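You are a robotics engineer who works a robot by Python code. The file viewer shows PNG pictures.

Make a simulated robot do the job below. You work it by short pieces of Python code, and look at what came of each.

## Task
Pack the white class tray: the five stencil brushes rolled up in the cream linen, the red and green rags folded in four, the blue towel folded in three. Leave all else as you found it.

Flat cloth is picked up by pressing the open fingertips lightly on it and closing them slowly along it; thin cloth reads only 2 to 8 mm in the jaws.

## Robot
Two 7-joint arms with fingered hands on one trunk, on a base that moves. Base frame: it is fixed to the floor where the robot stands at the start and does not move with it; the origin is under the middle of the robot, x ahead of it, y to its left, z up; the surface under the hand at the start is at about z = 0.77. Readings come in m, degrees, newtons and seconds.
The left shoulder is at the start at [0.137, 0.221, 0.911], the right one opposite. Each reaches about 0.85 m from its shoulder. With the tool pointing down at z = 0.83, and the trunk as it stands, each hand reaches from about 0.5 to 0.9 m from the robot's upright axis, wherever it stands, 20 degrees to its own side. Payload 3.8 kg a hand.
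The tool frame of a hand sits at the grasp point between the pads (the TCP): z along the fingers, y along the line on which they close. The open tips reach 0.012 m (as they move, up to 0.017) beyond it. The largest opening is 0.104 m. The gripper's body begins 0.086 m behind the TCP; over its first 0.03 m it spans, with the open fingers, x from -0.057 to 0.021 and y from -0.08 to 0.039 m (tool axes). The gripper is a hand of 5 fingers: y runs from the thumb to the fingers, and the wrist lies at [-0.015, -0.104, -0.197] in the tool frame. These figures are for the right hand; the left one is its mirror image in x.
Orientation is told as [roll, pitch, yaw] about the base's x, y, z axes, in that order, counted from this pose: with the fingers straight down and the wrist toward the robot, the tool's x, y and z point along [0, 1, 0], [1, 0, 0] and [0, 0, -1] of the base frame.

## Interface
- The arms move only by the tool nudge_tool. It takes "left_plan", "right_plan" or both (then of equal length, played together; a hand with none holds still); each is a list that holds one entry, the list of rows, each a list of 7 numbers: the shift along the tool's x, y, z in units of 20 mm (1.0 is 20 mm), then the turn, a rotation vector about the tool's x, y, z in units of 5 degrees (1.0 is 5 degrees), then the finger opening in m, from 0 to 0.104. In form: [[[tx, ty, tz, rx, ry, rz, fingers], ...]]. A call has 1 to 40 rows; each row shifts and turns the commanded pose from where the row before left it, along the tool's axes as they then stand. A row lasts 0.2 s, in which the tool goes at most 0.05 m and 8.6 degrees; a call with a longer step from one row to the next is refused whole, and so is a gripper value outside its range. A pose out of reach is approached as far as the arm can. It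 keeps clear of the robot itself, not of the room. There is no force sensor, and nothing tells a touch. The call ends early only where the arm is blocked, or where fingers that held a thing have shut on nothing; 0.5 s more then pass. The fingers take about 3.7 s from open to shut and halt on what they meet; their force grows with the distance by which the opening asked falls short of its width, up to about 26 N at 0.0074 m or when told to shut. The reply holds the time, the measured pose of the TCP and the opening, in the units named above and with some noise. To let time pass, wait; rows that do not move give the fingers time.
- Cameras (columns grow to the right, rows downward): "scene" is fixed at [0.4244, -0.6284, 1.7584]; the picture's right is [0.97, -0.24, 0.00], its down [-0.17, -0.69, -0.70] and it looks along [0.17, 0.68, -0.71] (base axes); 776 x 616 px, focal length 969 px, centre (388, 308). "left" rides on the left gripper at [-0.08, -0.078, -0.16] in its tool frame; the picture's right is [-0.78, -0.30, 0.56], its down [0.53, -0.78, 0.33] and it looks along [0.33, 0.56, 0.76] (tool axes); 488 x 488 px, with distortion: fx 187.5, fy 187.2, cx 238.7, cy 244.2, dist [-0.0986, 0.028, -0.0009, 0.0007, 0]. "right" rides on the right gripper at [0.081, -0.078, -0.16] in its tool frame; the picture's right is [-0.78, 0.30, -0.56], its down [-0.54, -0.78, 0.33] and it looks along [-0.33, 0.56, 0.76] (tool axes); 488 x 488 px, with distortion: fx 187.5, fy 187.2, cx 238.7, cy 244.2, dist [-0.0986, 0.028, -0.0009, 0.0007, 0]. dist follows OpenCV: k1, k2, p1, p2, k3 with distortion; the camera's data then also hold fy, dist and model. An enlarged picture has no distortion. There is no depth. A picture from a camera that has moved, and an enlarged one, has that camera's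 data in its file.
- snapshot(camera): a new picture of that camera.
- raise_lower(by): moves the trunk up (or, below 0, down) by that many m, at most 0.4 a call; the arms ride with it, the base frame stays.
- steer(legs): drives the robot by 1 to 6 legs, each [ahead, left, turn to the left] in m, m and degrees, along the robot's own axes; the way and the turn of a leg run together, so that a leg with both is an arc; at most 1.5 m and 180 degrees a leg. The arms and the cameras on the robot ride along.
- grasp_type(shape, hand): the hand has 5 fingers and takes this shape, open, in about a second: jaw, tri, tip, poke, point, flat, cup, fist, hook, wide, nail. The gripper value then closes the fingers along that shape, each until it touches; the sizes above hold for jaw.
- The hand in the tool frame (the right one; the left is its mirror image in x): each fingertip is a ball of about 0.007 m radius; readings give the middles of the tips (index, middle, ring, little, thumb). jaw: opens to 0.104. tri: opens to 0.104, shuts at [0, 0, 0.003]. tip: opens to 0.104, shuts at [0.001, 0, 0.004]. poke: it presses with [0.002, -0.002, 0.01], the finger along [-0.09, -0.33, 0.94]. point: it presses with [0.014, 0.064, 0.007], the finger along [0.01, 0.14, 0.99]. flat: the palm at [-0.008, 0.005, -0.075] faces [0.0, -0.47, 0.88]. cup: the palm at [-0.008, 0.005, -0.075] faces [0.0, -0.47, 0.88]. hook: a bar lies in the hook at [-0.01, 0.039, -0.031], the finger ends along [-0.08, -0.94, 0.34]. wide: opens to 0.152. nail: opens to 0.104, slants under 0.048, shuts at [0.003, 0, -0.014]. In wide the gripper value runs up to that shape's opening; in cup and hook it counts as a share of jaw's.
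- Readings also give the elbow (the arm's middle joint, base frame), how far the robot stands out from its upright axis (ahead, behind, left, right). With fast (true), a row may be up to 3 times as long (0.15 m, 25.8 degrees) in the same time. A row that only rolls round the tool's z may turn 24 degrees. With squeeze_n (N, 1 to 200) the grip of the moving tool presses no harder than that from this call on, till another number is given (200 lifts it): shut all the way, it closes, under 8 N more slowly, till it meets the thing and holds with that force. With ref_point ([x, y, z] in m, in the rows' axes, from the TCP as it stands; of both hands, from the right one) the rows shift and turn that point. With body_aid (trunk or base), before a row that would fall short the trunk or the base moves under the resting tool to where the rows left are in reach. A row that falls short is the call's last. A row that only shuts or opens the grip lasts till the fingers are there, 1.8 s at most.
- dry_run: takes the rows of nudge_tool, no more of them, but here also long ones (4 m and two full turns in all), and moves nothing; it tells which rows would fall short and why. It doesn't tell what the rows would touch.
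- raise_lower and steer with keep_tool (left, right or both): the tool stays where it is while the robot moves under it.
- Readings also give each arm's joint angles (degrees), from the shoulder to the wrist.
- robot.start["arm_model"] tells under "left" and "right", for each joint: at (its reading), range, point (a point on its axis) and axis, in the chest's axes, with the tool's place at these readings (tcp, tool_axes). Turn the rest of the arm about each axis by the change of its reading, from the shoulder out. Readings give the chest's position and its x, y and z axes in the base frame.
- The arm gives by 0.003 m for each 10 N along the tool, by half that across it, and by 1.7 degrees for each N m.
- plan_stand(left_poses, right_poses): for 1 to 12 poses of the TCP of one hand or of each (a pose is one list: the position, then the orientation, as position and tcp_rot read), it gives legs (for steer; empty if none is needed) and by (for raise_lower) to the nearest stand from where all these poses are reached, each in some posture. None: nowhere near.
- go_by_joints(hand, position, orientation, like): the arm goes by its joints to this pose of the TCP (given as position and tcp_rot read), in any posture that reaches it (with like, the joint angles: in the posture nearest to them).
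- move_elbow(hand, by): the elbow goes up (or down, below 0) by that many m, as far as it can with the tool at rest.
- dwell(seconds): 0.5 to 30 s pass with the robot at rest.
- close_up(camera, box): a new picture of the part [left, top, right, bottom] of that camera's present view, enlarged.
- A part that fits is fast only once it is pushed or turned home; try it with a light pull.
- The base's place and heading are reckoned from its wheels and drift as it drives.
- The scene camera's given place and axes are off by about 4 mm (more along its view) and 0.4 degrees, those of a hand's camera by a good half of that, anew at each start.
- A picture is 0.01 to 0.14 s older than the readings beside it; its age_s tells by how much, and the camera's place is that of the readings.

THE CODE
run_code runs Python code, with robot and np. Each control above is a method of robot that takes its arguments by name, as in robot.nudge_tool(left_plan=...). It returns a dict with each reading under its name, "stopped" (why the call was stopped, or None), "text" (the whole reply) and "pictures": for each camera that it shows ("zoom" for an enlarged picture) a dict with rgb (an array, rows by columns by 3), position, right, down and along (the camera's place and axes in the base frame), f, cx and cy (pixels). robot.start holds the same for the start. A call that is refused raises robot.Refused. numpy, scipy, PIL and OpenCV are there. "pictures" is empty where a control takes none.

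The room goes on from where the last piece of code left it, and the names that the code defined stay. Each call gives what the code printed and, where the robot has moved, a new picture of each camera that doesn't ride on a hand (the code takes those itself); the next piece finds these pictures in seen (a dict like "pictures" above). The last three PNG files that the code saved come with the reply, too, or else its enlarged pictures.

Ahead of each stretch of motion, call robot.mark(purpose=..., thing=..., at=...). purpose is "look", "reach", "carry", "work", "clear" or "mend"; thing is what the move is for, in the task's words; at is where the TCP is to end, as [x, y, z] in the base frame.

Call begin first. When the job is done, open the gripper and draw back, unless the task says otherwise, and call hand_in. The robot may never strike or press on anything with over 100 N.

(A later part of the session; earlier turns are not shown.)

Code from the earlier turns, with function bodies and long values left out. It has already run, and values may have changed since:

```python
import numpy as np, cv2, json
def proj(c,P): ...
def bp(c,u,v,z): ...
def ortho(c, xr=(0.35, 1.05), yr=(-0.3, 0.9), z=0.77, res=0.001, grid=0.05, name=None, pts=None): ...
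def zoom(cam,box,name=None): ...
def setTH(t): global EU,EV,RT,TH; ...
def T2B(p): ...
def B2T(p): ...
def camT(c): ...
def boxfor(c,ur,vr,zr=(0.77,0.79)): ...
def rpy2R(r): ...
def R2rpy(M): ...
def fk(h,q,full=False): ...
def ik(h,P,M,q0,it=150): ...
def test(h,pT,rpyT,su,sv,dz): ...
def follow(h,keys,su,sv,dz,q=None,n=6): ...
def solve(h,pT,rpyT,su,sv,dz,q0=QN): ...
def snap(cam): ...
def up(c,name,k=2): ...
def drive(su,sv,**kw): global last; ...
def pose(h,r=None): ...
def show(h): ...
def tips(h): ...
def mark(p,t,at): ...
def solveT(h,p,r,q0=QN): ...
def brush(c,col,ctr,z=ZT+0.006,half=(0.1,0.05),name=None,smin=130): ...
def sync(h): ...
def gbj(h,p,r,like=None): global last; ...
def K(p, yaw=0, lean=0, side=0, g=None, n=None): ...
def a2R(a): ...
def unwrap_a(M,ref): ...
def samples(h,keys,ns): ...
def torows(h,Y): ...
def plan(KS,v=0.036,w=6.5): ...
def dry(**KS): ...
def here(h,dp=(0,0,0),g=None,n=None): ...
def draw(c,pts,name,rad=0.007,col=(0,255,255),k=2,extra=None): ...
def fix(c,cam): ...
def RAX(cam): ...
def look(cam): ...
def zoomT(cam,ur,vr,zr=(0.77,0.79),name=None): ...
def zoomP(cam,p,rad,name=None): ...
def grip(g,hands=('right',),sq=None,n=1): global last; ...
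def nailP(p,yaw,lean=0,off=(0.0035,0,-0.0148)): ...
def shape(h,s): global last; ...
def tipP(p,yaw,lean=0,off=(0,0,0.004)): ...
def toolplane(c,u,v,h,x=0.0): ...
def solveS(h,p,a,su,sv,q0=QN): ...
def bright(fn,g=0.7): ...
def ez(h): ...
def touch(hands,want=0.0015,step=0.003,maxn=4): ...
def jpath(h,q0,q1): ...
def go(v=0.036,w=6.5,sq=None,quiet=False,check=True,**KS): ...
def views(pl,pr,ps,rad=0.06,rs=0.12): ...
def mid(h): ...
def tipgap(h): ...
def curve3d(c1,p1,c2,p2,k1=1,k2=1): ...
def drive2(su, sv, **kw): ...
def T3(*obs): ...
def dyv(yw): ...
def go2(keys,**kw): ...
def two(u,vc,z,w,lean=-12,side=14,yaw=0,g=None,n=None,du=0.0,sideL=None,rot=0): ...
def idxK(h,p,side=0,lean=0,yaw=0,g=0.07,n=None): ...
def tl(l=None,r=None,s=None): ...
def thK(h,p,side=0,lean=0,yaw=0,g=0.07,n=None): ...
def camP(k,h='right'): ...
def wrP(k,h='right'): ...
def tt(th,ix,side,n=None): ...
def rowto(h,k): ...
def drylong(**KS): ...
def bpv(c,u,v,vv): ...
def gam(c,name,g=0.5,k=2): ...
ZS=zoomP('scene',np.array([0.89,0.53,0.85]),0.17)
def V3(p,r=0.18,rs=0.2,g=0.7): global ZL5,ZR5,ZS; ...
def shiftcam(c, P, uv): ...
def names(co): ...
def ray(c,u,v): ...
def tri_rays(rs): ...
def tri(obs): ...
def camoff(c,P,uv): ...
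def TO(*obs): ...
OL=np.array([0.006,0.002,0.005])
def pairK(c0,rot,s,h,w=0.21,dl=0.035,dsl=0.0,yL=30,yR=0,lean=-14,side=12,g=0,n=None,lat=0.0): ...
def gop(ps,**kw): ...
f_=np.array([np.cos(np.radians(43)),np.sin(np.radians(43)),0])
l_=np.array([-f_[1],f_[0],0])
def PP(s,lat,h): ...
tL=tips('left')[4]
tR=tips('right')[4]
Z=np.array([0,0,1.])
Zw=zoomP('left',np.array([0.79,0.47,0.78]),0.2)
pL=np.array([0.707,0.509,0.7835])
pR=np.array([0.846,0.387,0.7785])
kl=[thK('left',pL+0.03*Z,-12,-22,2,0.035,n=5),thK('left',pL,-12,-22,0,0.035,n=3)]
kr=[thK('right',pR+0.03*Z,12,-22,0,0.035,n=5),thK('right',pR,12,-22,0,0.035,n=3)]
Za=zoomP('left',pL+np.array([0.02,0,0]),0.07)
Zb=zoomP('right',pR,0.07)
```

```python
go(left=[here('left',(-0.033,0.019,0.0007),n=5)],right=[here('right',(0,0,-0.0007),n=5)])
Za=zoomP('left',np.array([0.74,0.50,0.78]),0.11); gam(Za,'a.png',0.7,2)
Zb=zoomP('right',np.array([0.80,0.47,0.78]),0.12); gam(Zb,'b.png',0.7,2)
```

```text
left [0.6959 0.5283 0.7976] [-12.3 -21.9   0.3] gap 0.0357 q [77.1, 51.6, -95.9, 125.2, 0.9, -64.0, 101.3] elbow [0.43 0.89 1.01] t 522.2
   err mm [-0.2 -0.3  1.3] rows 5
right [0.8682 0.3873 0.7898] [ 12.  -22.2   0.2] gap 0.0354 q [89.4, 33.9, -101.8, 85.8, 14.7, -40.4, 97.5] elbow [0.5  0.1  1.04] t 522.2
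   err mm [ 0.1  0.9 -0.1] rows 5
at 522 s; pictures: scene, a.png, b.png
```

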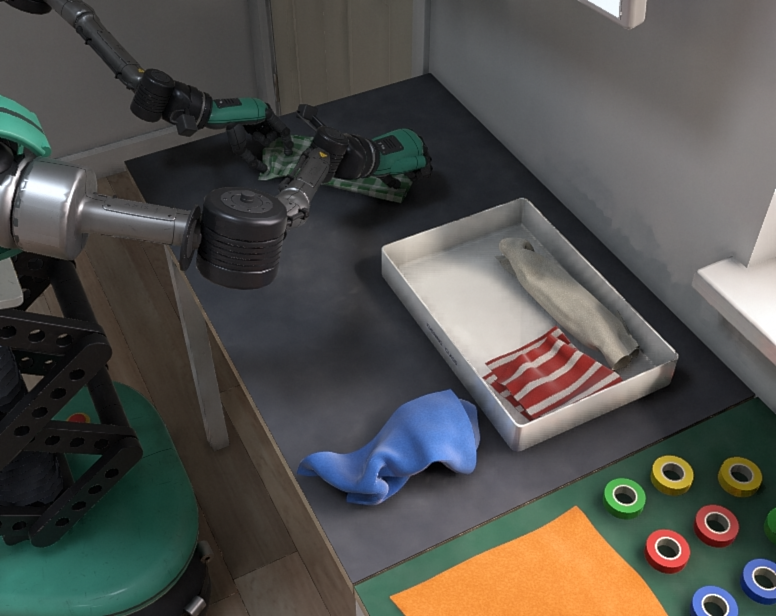

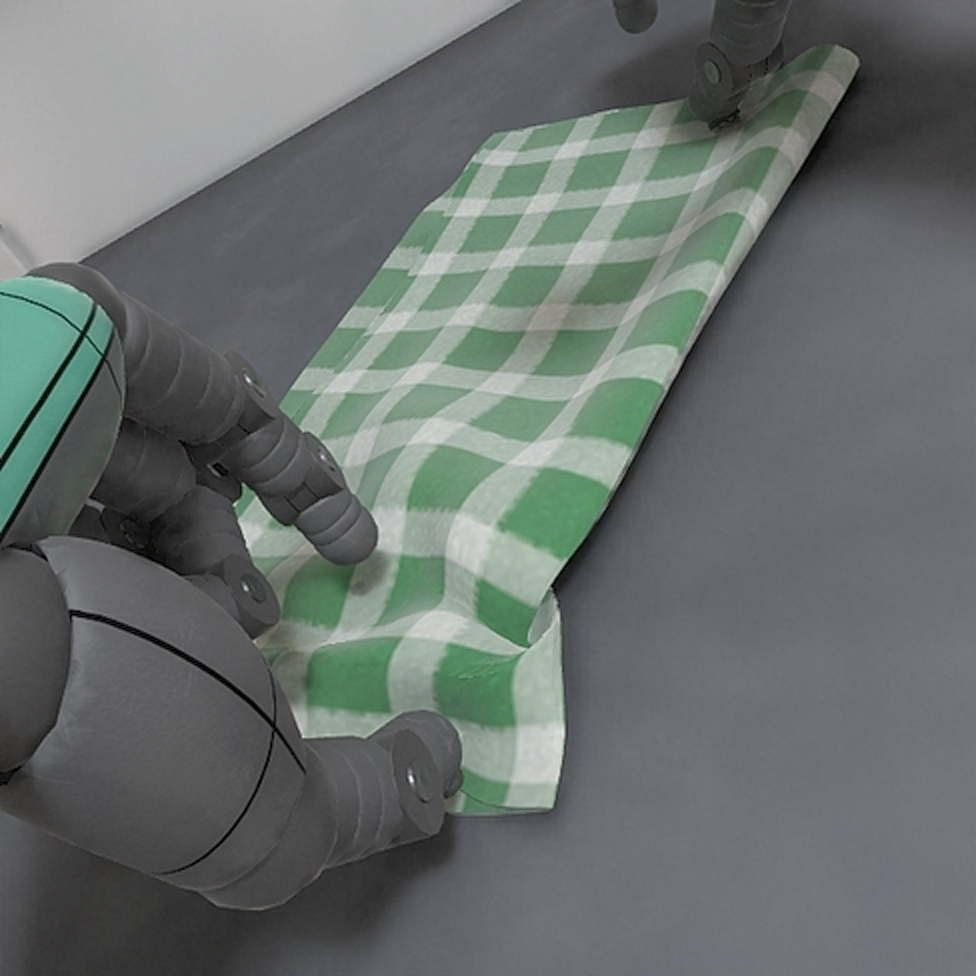

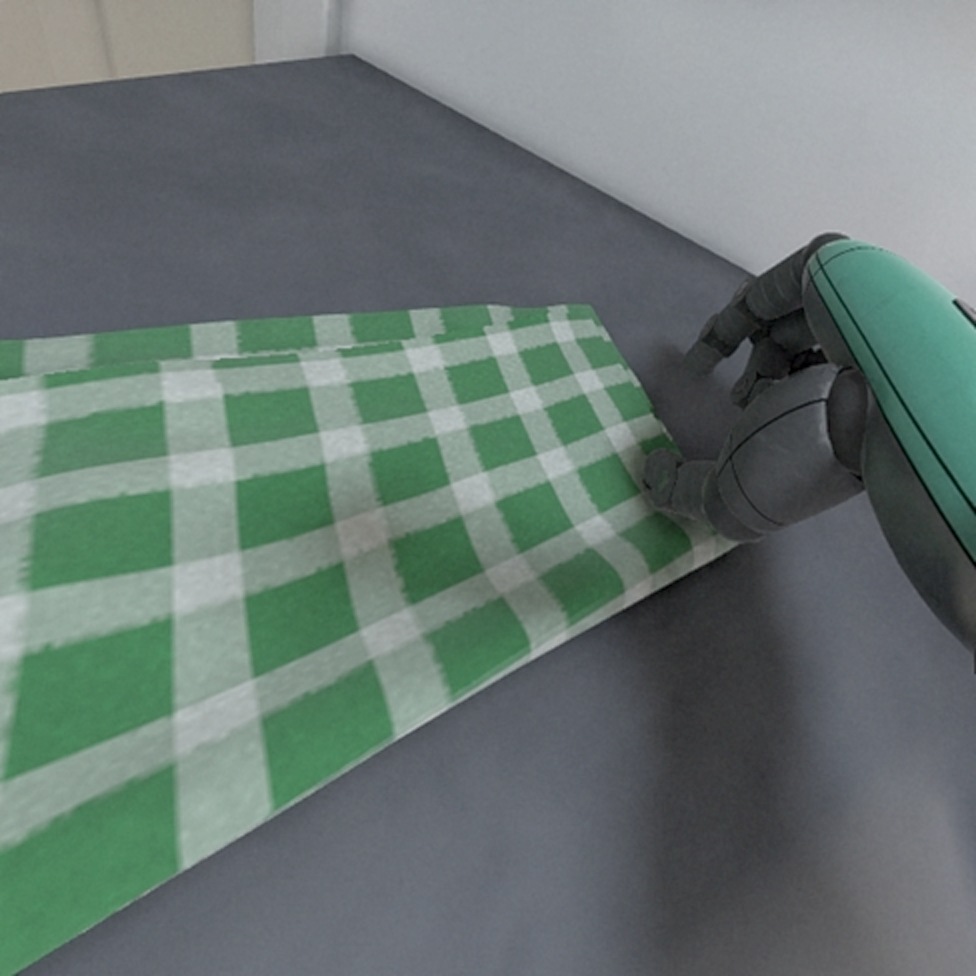

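```python
mark('mend','green rag',[0.895,0.36,0.787])
touch(['right'],want=0.0015,step=0.0025,maxn=3)
print(ez('right'),ez('left'),tips('right')[4])
go(right=[here('right',(0.026,-0.025,0),n=5)],left=[here('left',(0,0,-0.0005),n=5)])
Za=zoomP('left',np.array([0.74,0.50,0.78]),0.11); gam(Za,'a.png',0.7,2)
Zb=zoomP('right',np.array([0.82,0.45,0.78]),0.12); gam(Zb,'b.png',0.7,2)
```

```text
right touch z [0.868  0.3873 0.789 ] e 1.6
0.0016140671762513437 0.0015140671762513547 [0.84569298 0.38761406 0.7772136 ]
right [0.8927 0.3643 0.7898] [ 12.3 -22.    0. ] gap 0.0371 q [89.7, 33.7, -101.8, 79.5, 17.9, -34.4, 94.3] elbow [0.5  0.1  1.04] t 524.2
   err mm [-1.3  2.9  2.4] rows 5
left [0.6954 0.5284 0.7979] [-12.4 -21.9   0.4] gap 0.0364 q [77.1, 51.6, -95.9, 125.2, 0.9, -64.0, 101.3] elbow [0.43 0.89 1.01] t 524.2
   err mm [-0.7 -0.2  2.1] rows 5
at 524 s; pictures: scene, a.png, b.png
```

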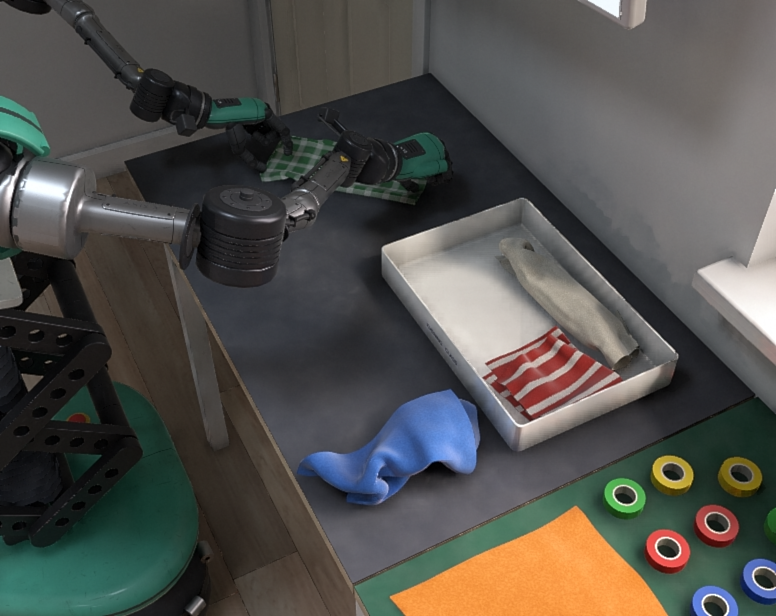

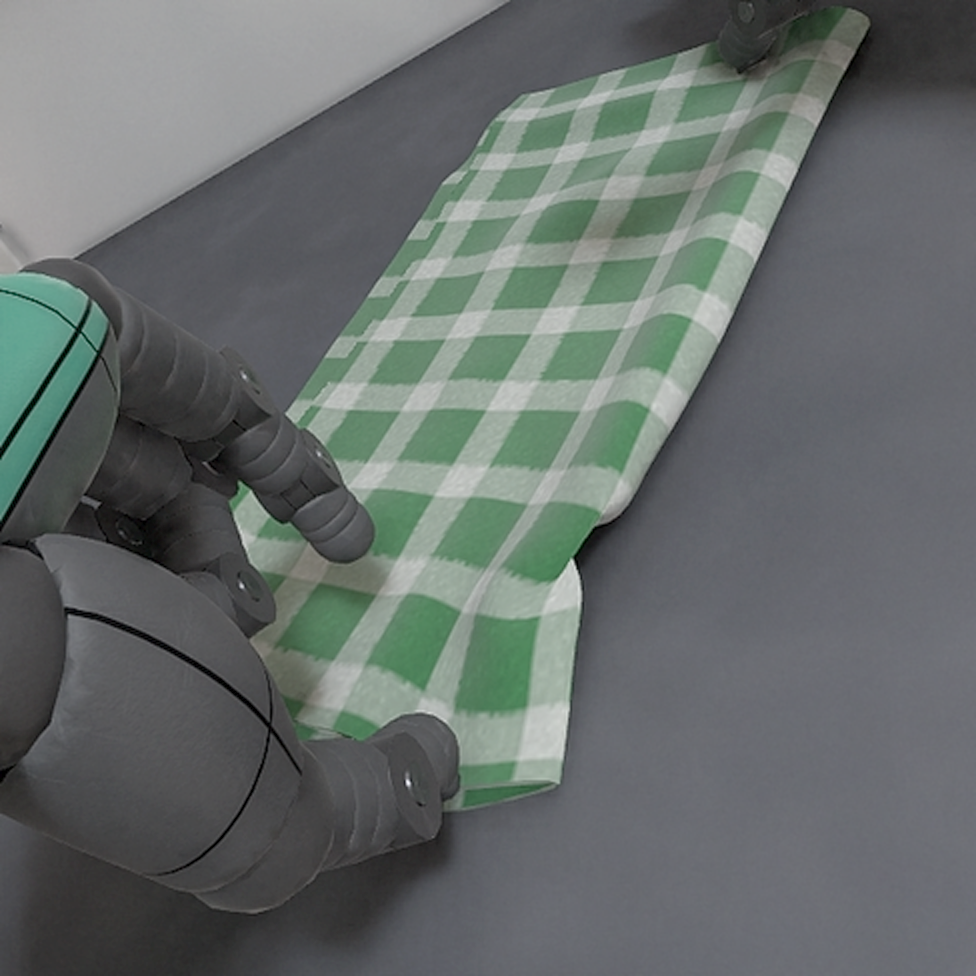

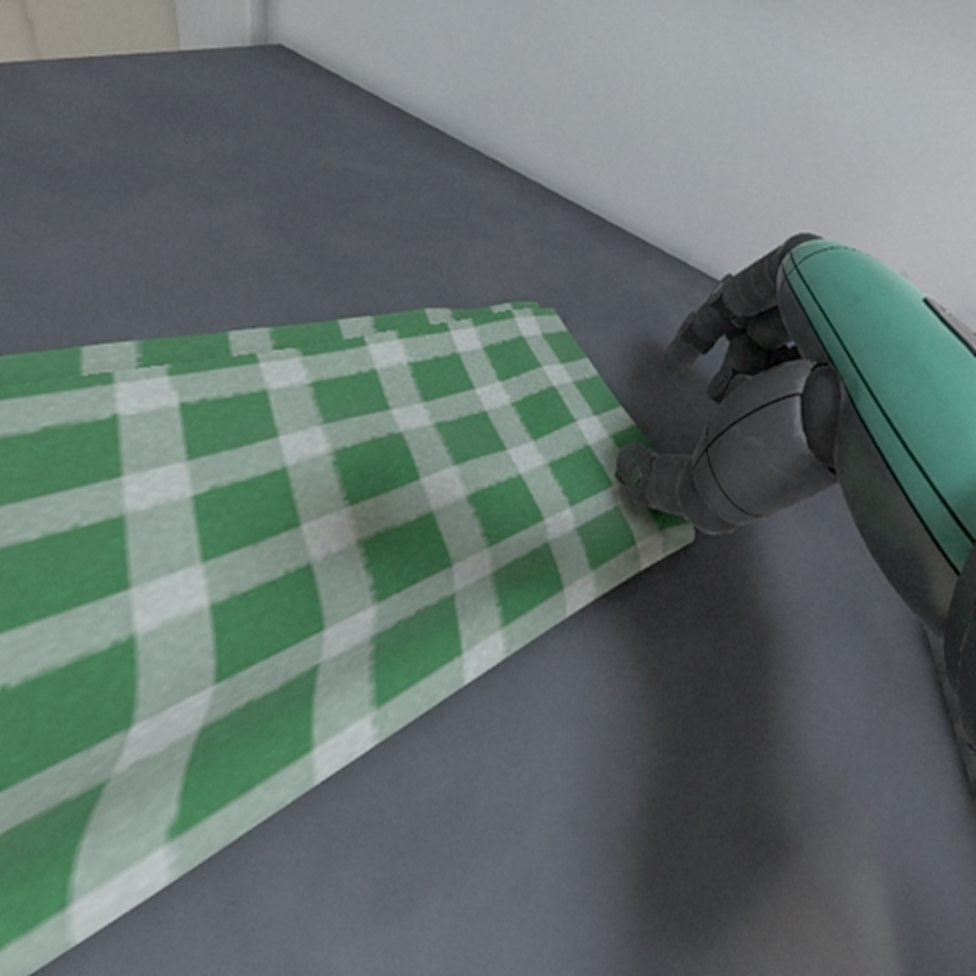

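```python
def duo(c,rot,z,w=0.092,g=0.05,lean=0,side=25,n=None,dzl=0.0,dsl=0.0):
    f=np.array([np.cos(np.radians(rot)),np.sin(np.radians(rot)),0]); l=np.array([-f[1],f[0],0])
    cc=np.array([c[0],c[1],z])
    return (K(cc+l*w/2+OL+dsl*f+np.array([0,0,dzl]),yaw=rot,lean=lean,side=-side,g=g,n=n),K(cc-l*w/2,yaw=rot,lean=lean,side=side,g=g,n=n))
mark('reach','green rag',[0.766,0.442,0.782])
P=[(here('left',(0,0,0.025),n=2),here('right',(0,0,0.025),n=2)),
   (K([0.76,0.56,0.85],yaw=-22,lean=-10,side=-20,g=0.045,n=4),K([0.82,0.385,0.845],yaw=-18,lean=-10,side=20,g=0.045,n=4)),
   duo((0.795,0.478),-39,0.835,w=0.105,n=4)]
gop(P)
ZL5=zoomP('left',np.array([0.795,0.478,0.78]),0.17); ZR5=zoomP('right',np.array([0.795,0.478,0.78]),0.17); ZS=zoomP('scene',np.array([0.795,0.478,0.78]),0.2)
L=look('left'); R=look('right')
o=ortho(L,(0.62,0.98),(0.29,0.65),z=0.779,res=0.00036,name='a.png')
o=ortho(R,(0.62,0.98),(0.29,0.65),z=0.773,res=0.00036,name='b.png')
gam(ZS,'c.png',0.7,2)
```

```text
left [0.8335 0.5209 0.8407] [-25.2   0.  -39.1] gap 0.0493 q [93.0, 28.3, -90.1, 56.4, 120.5, -51.8, -16.3] elbow [0.51 0.79 1.06] t 527.0
   err mm [-0.5  0.1  0.7] rows 11
right [0.7622 0.4384 0.8351] [ 25.   -0.1 -39.1] gap 0.049 q [92.7, 28.9, -95.3, 103.7, 36.1, -81.5, 129.5] elbow [0.51 0.12 1.05] t 527.0
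   err mm [0.3 1.2 0.1] rows 11
at 527 s; pictures: scene, a.png, b.png, c.png
```

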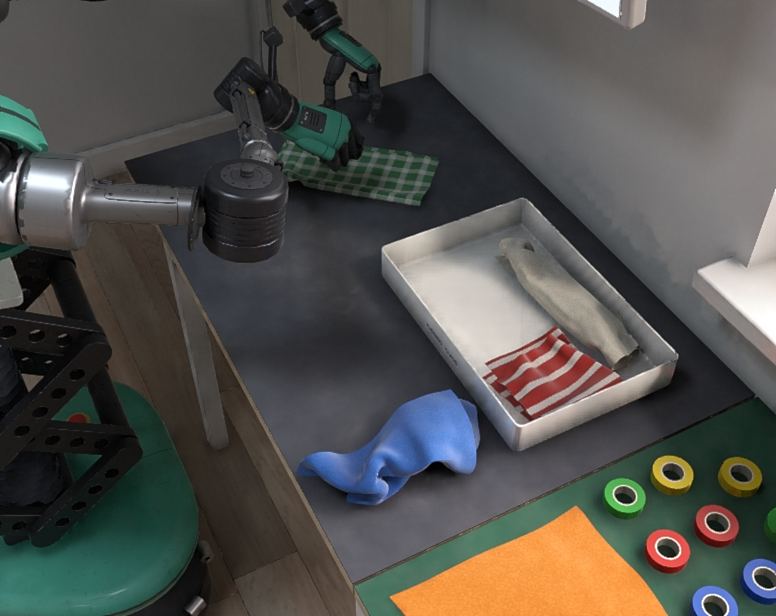

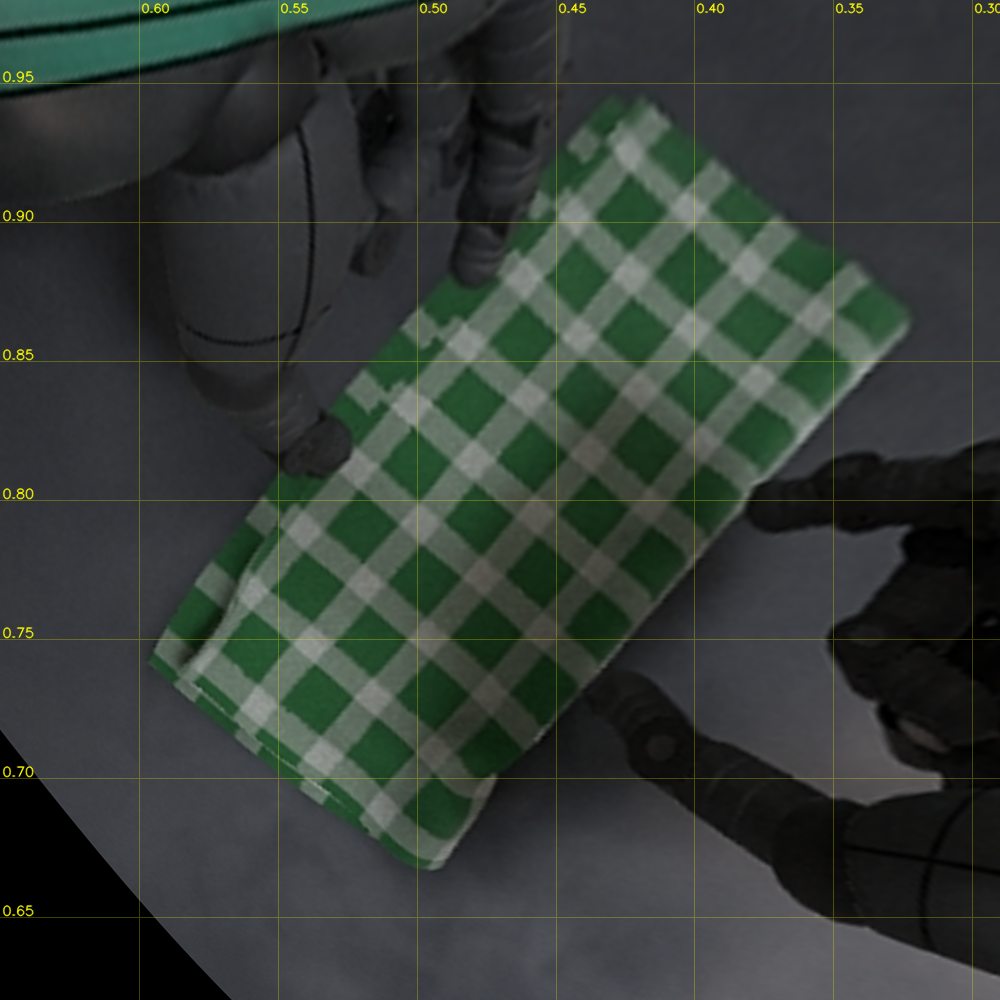

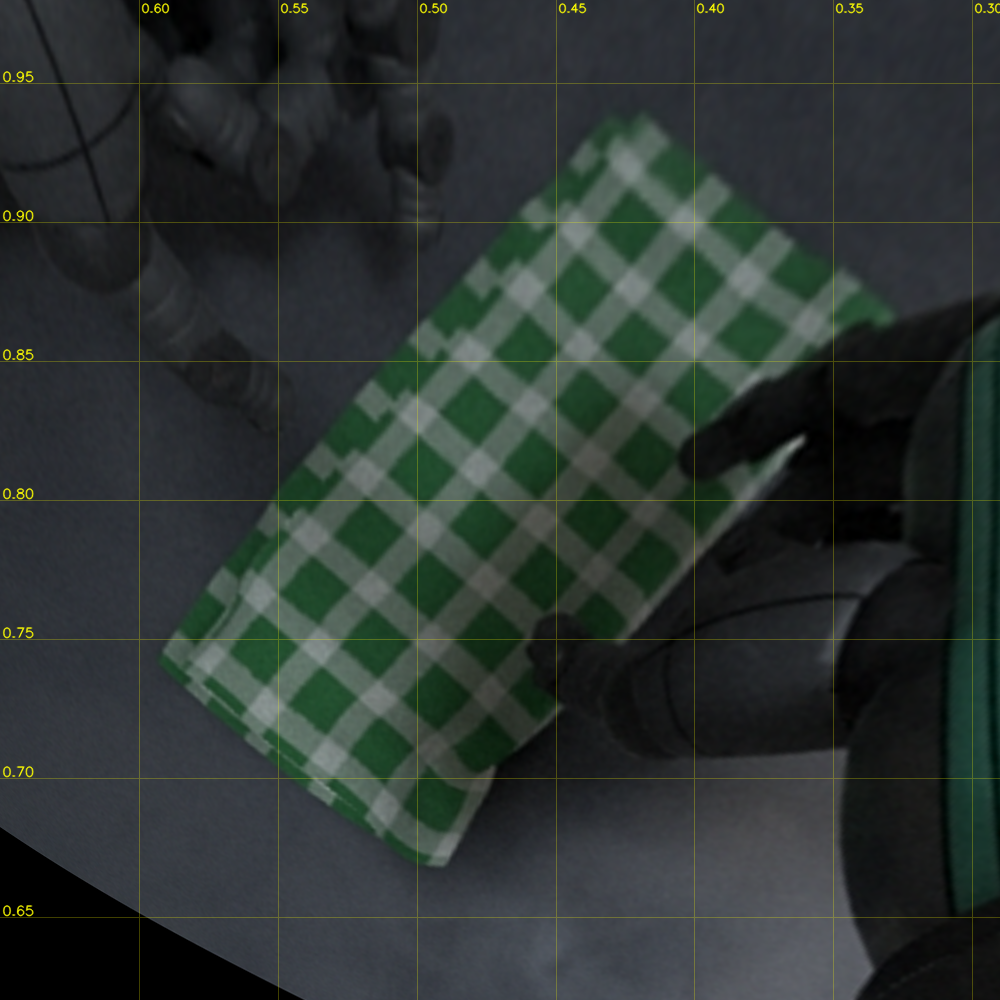

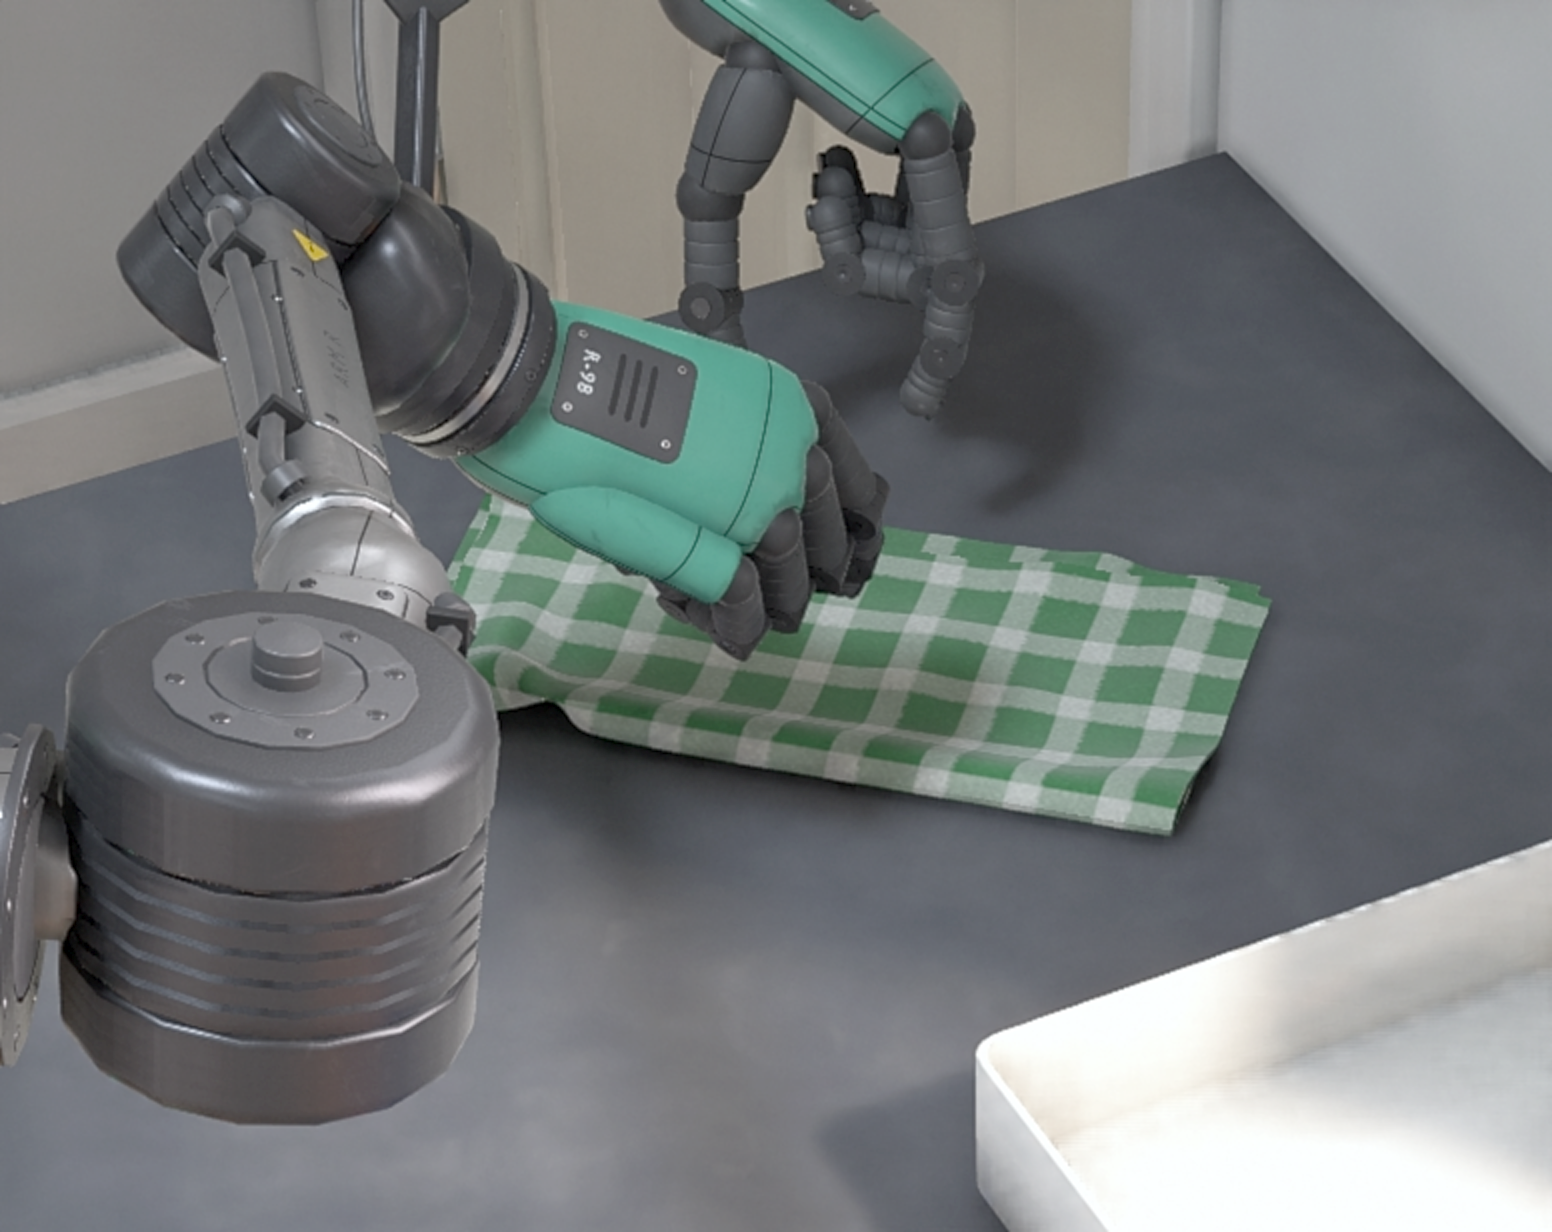

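```python
pL=np.array([0.834,0.499,0.789]); pR=np.array([0.7745,0.4255,0.7825])
go(left=[K(pL+0.012*Z,yaw=-41,lean=0.5,side=-25,g=0.05,n=2),K(pL,yaw=-41,lean=0.5,side=-25,g=0.05,n=2)],right=[K(pR+0.012*Z,yaw=-41,lean=0.5,side=25,g=0.05,n=2),K(pR,yaw=-41,lean=0.5,side=25,g=0.05,n=2)])
touch(['left','right'],want=0.0015,step=0.003,maxn=3)
print(tips('left')[[0,4]],tips('right')[[0,4]])
Za=zoomP('left',(pL+pR)/2,0.09); gam(Za,'a.png',0.7,2)
Zb=zoomP('right',(pL+pR)/2,0.09); gam(Zb,'b.png',0.7,2)
```

```text
left [0.835  0.4993 0.7901] [-25.1   0.5 -40.8] gap 0.0493 q [88.7, 21.9, -90.8, 48.2, 122.5, -50.2, -22.5] elbow [0.52 0.76 1.03] t 528.3
   err mm [1.  0.3 1.1] rows 4
right [0.7754 0.4264 0.7829] [ 25.    0.2 -40.8] gap 0.0493 q [88.6, 27.9, -98.2, 98.1, 31.9, -76.9, 132.0] elbow [0.51 0.13 1.03] t 528.3
   err mm [0.9 0.9 0.4] rows 4
left touch z [0.8344 0.4997 0.7873] e 1.7
right touch z [0.7749 0.4263 0.7788] e 2.3
[[0.85734872 0.47734401 0.78326759]
 [0.80838432 0.52038946 0.78463403]] [[0.80002414 0.40662851 0.77561451]
 [0.75089947 0.44873171 0.7768089 ]]
at 529 s; pictures: scene, a.png, b.png
```

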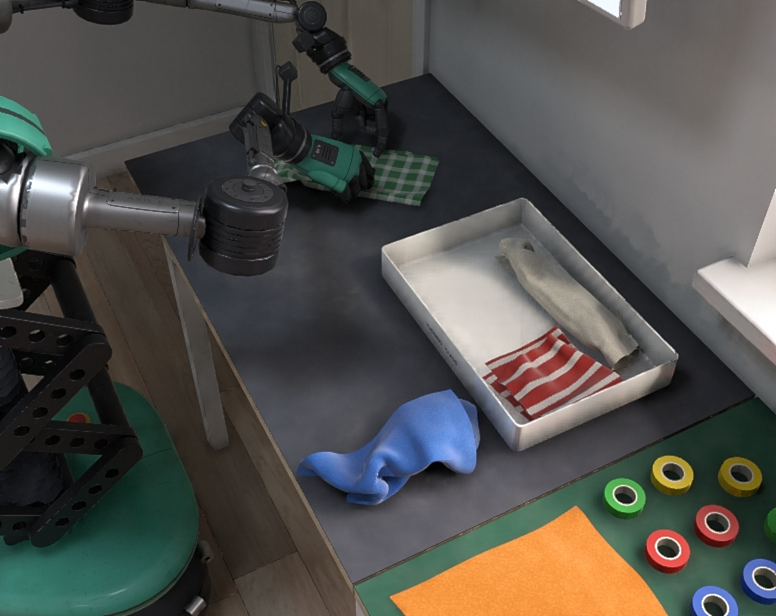

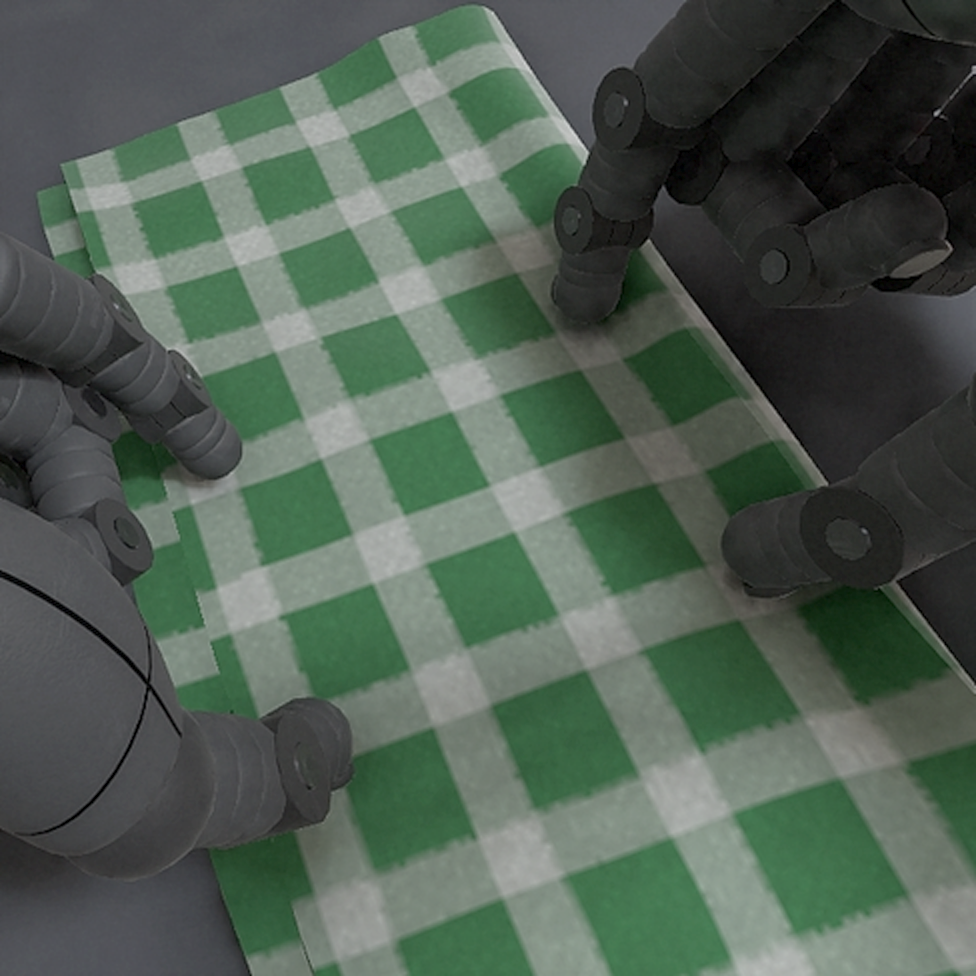

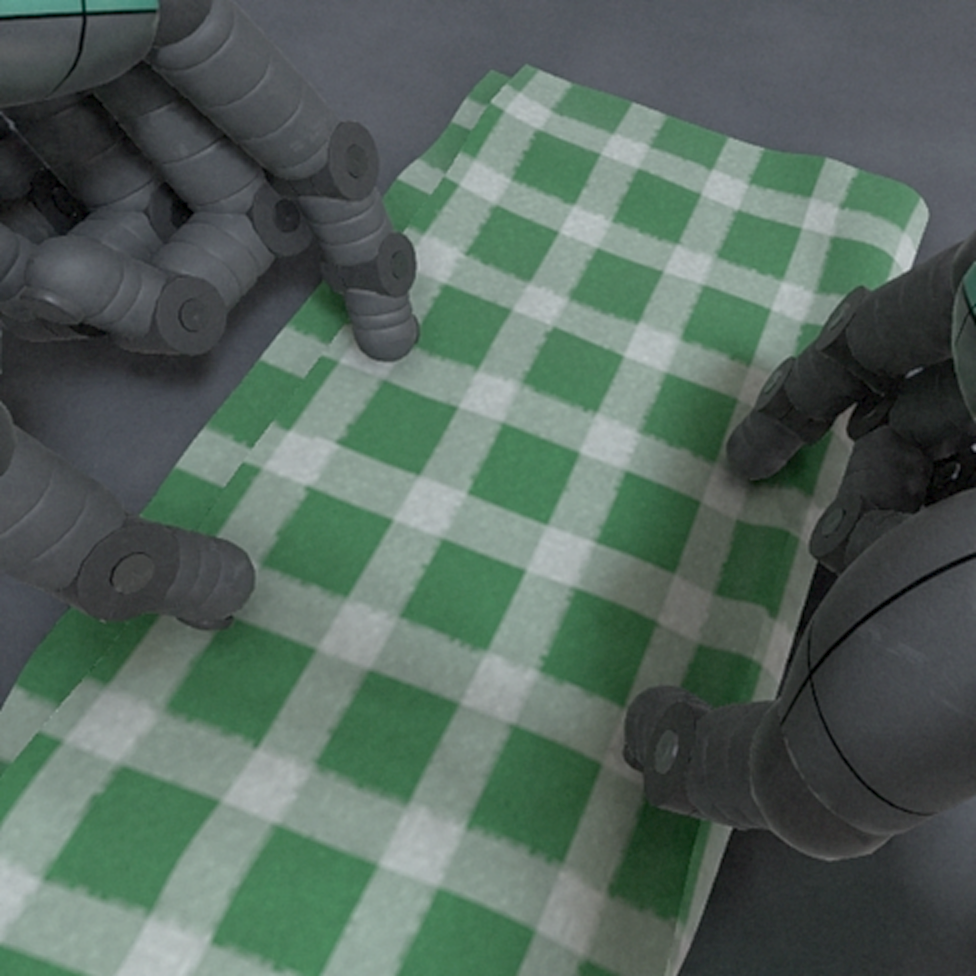

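```python
mark('work','green rag',[0.775,0.426,0.779])
go(left=[here('left',(0,0,0),g=0.0,n=10)],right=[here('right',(0,0,0),g=0.0,n=10)],sq=15)
print(tipgap('left'),tipgap('right'))
Za=zoomP('left',(pL+pR)/2+0.01*Z,0.11); gam(Za,'a.png',0.7,2)
Zb=zoomP('right',(pL+pR)/2+0.01*Z,0.11); gam(Zb,'b.png',0.7,2)
ZS=zoomP('scene',np.array([0.795,0.478,0.78]),0.17); gam(ZS,'c.png',0.7,2)
```

```text
left [0.8348 0.4998 0.7865] [-25.1   0.4 -40.8] gap 0.0105 q [88.3, 21.5, -90.5, 47.5, 122.5, -50.3, -23.0] elbow [0.52 0.76 1.03] t 532.8
   err mm [0.8 0.8 0.9] rows 10
right [0.7747 0.4263 0.7778] [ 25.    0.2 -40.8] gap 0.0105 q [88.0, 27.8, -98.4, 97.7, 31.2, -76.6, 132.2] elbow [0.51 0.13 1.03] t 532.8
   err mm [0.2 0.8 1.3] rows 10
0.016 0.0166
at 533 s; pictures: scene, a.png, b.png, c.png
```

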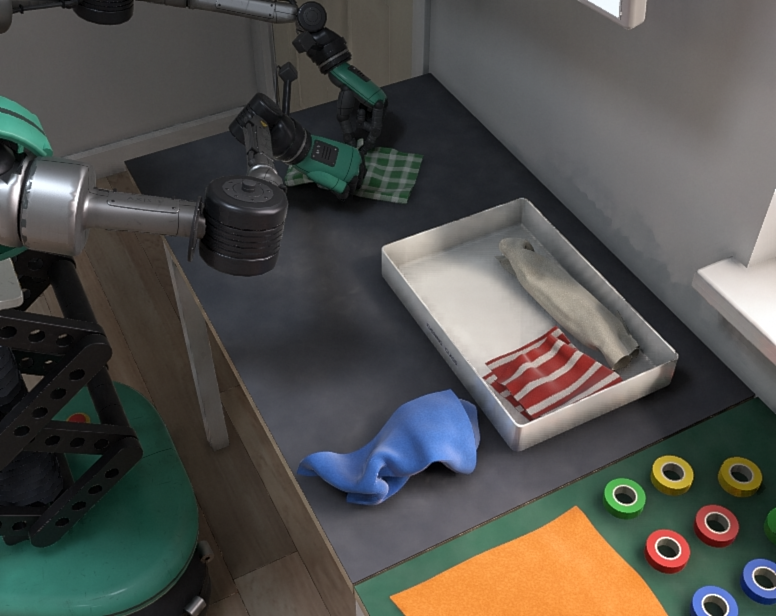

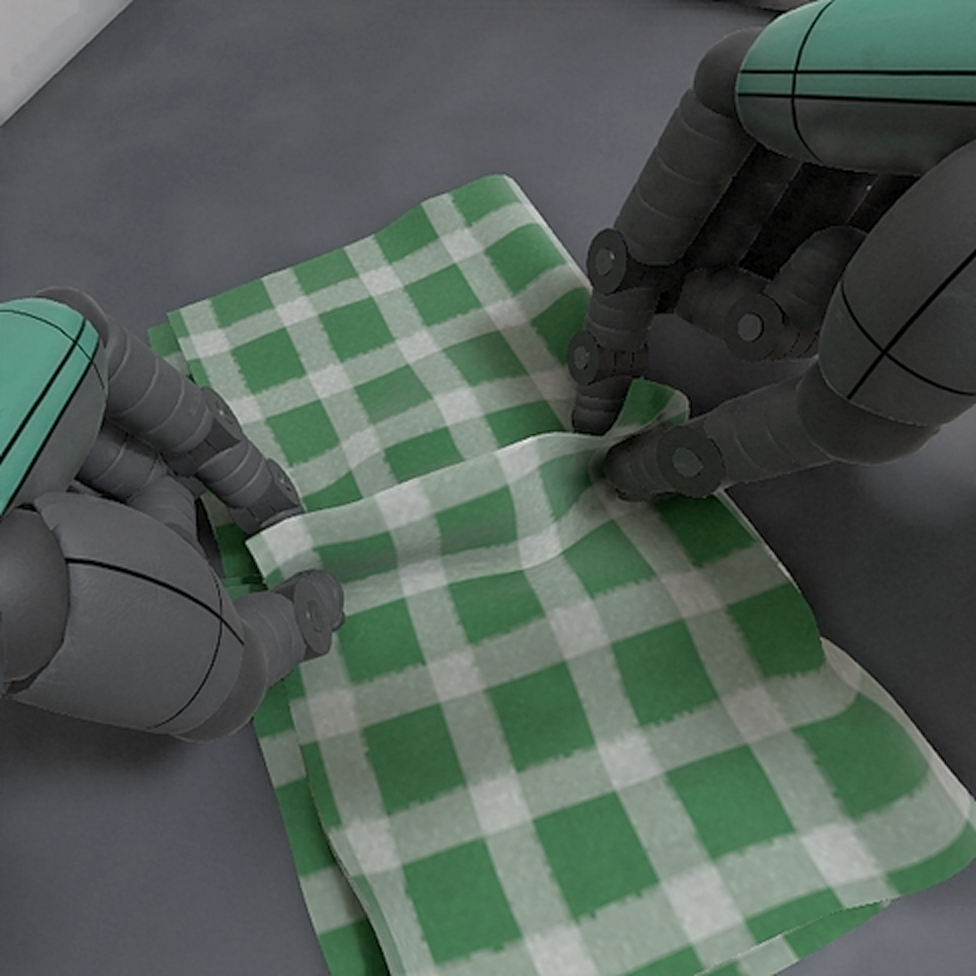

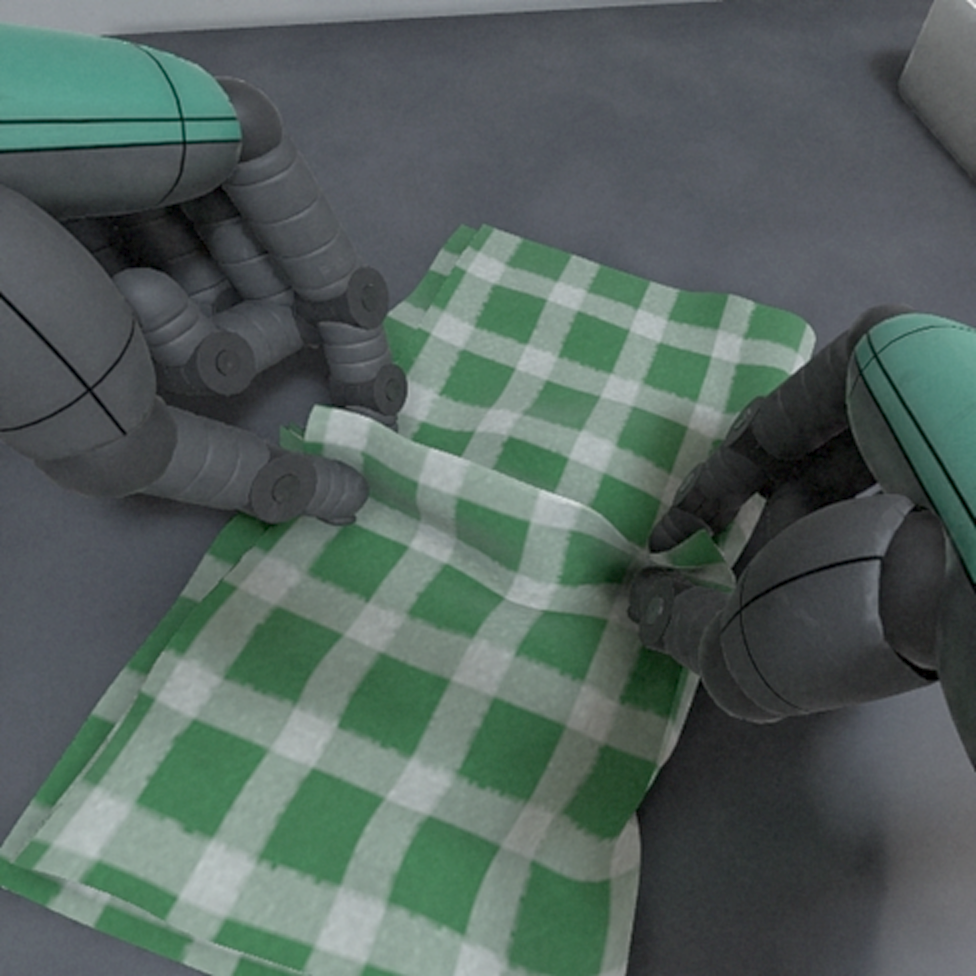

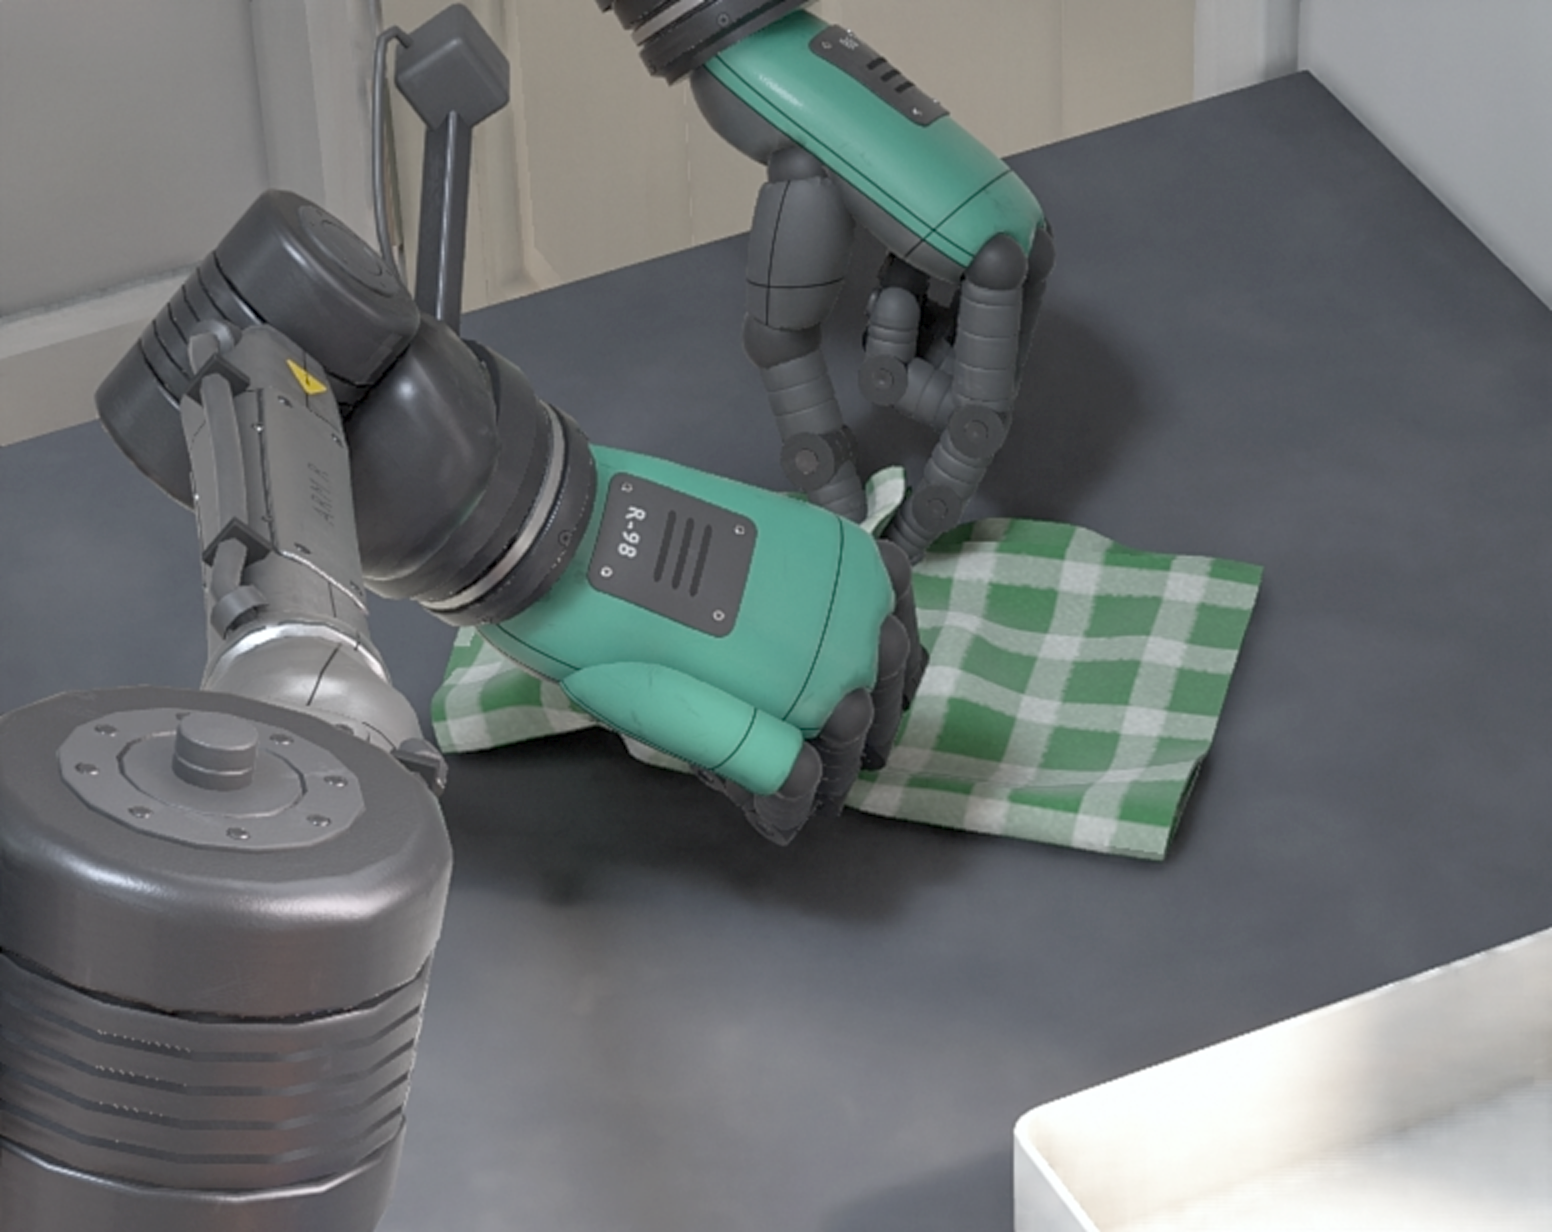

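```python
OL=np.array([0.004,0.002,0.007])
mark('carry','green rag',[0.72,0.41,0.96])
P=[(here('left',(0,0,0.016),g=0,n=2),here('right',(0,0,0.016),g=0,n=2)),
   duo((0.802,0.461),-39,0.85,w=0.091,g=0,n=3),
   duo((0.775,0.46),-22,0.935,w=0.091,g=0,n=4),
   duo((0.715,0.457),0,0.965,w=0.091,g=0,n=5)]
gop(P,sq=15)
V3([0.715,0.457,0.905],0.1,0.14)
```

```text
left [0.7192 0.505  0.972 ] [-25.1   0.    0. ] gap 0.0099 q [128.4, 48.5, -111.7, 116.2, 73.9, -47.8, 86.2] elbow [0.44 0.88 1.18] t 536.1
   err mm [0.2 0.5 0. ] rows 14
right [0.7153 0.4128 0.9648] [24.7 -0.1 -0.2] gap 0.0105 q [103.0, 50.7, -84.8, 116.9, 65.3, -61.4, 80.9] elbow [0.45 0.03 1.11] t 536.1
   err mm [ 0.3  1.3 -0.2] rows 14
at 537 s; pictures: scene, a.png, b.png, c.png
```

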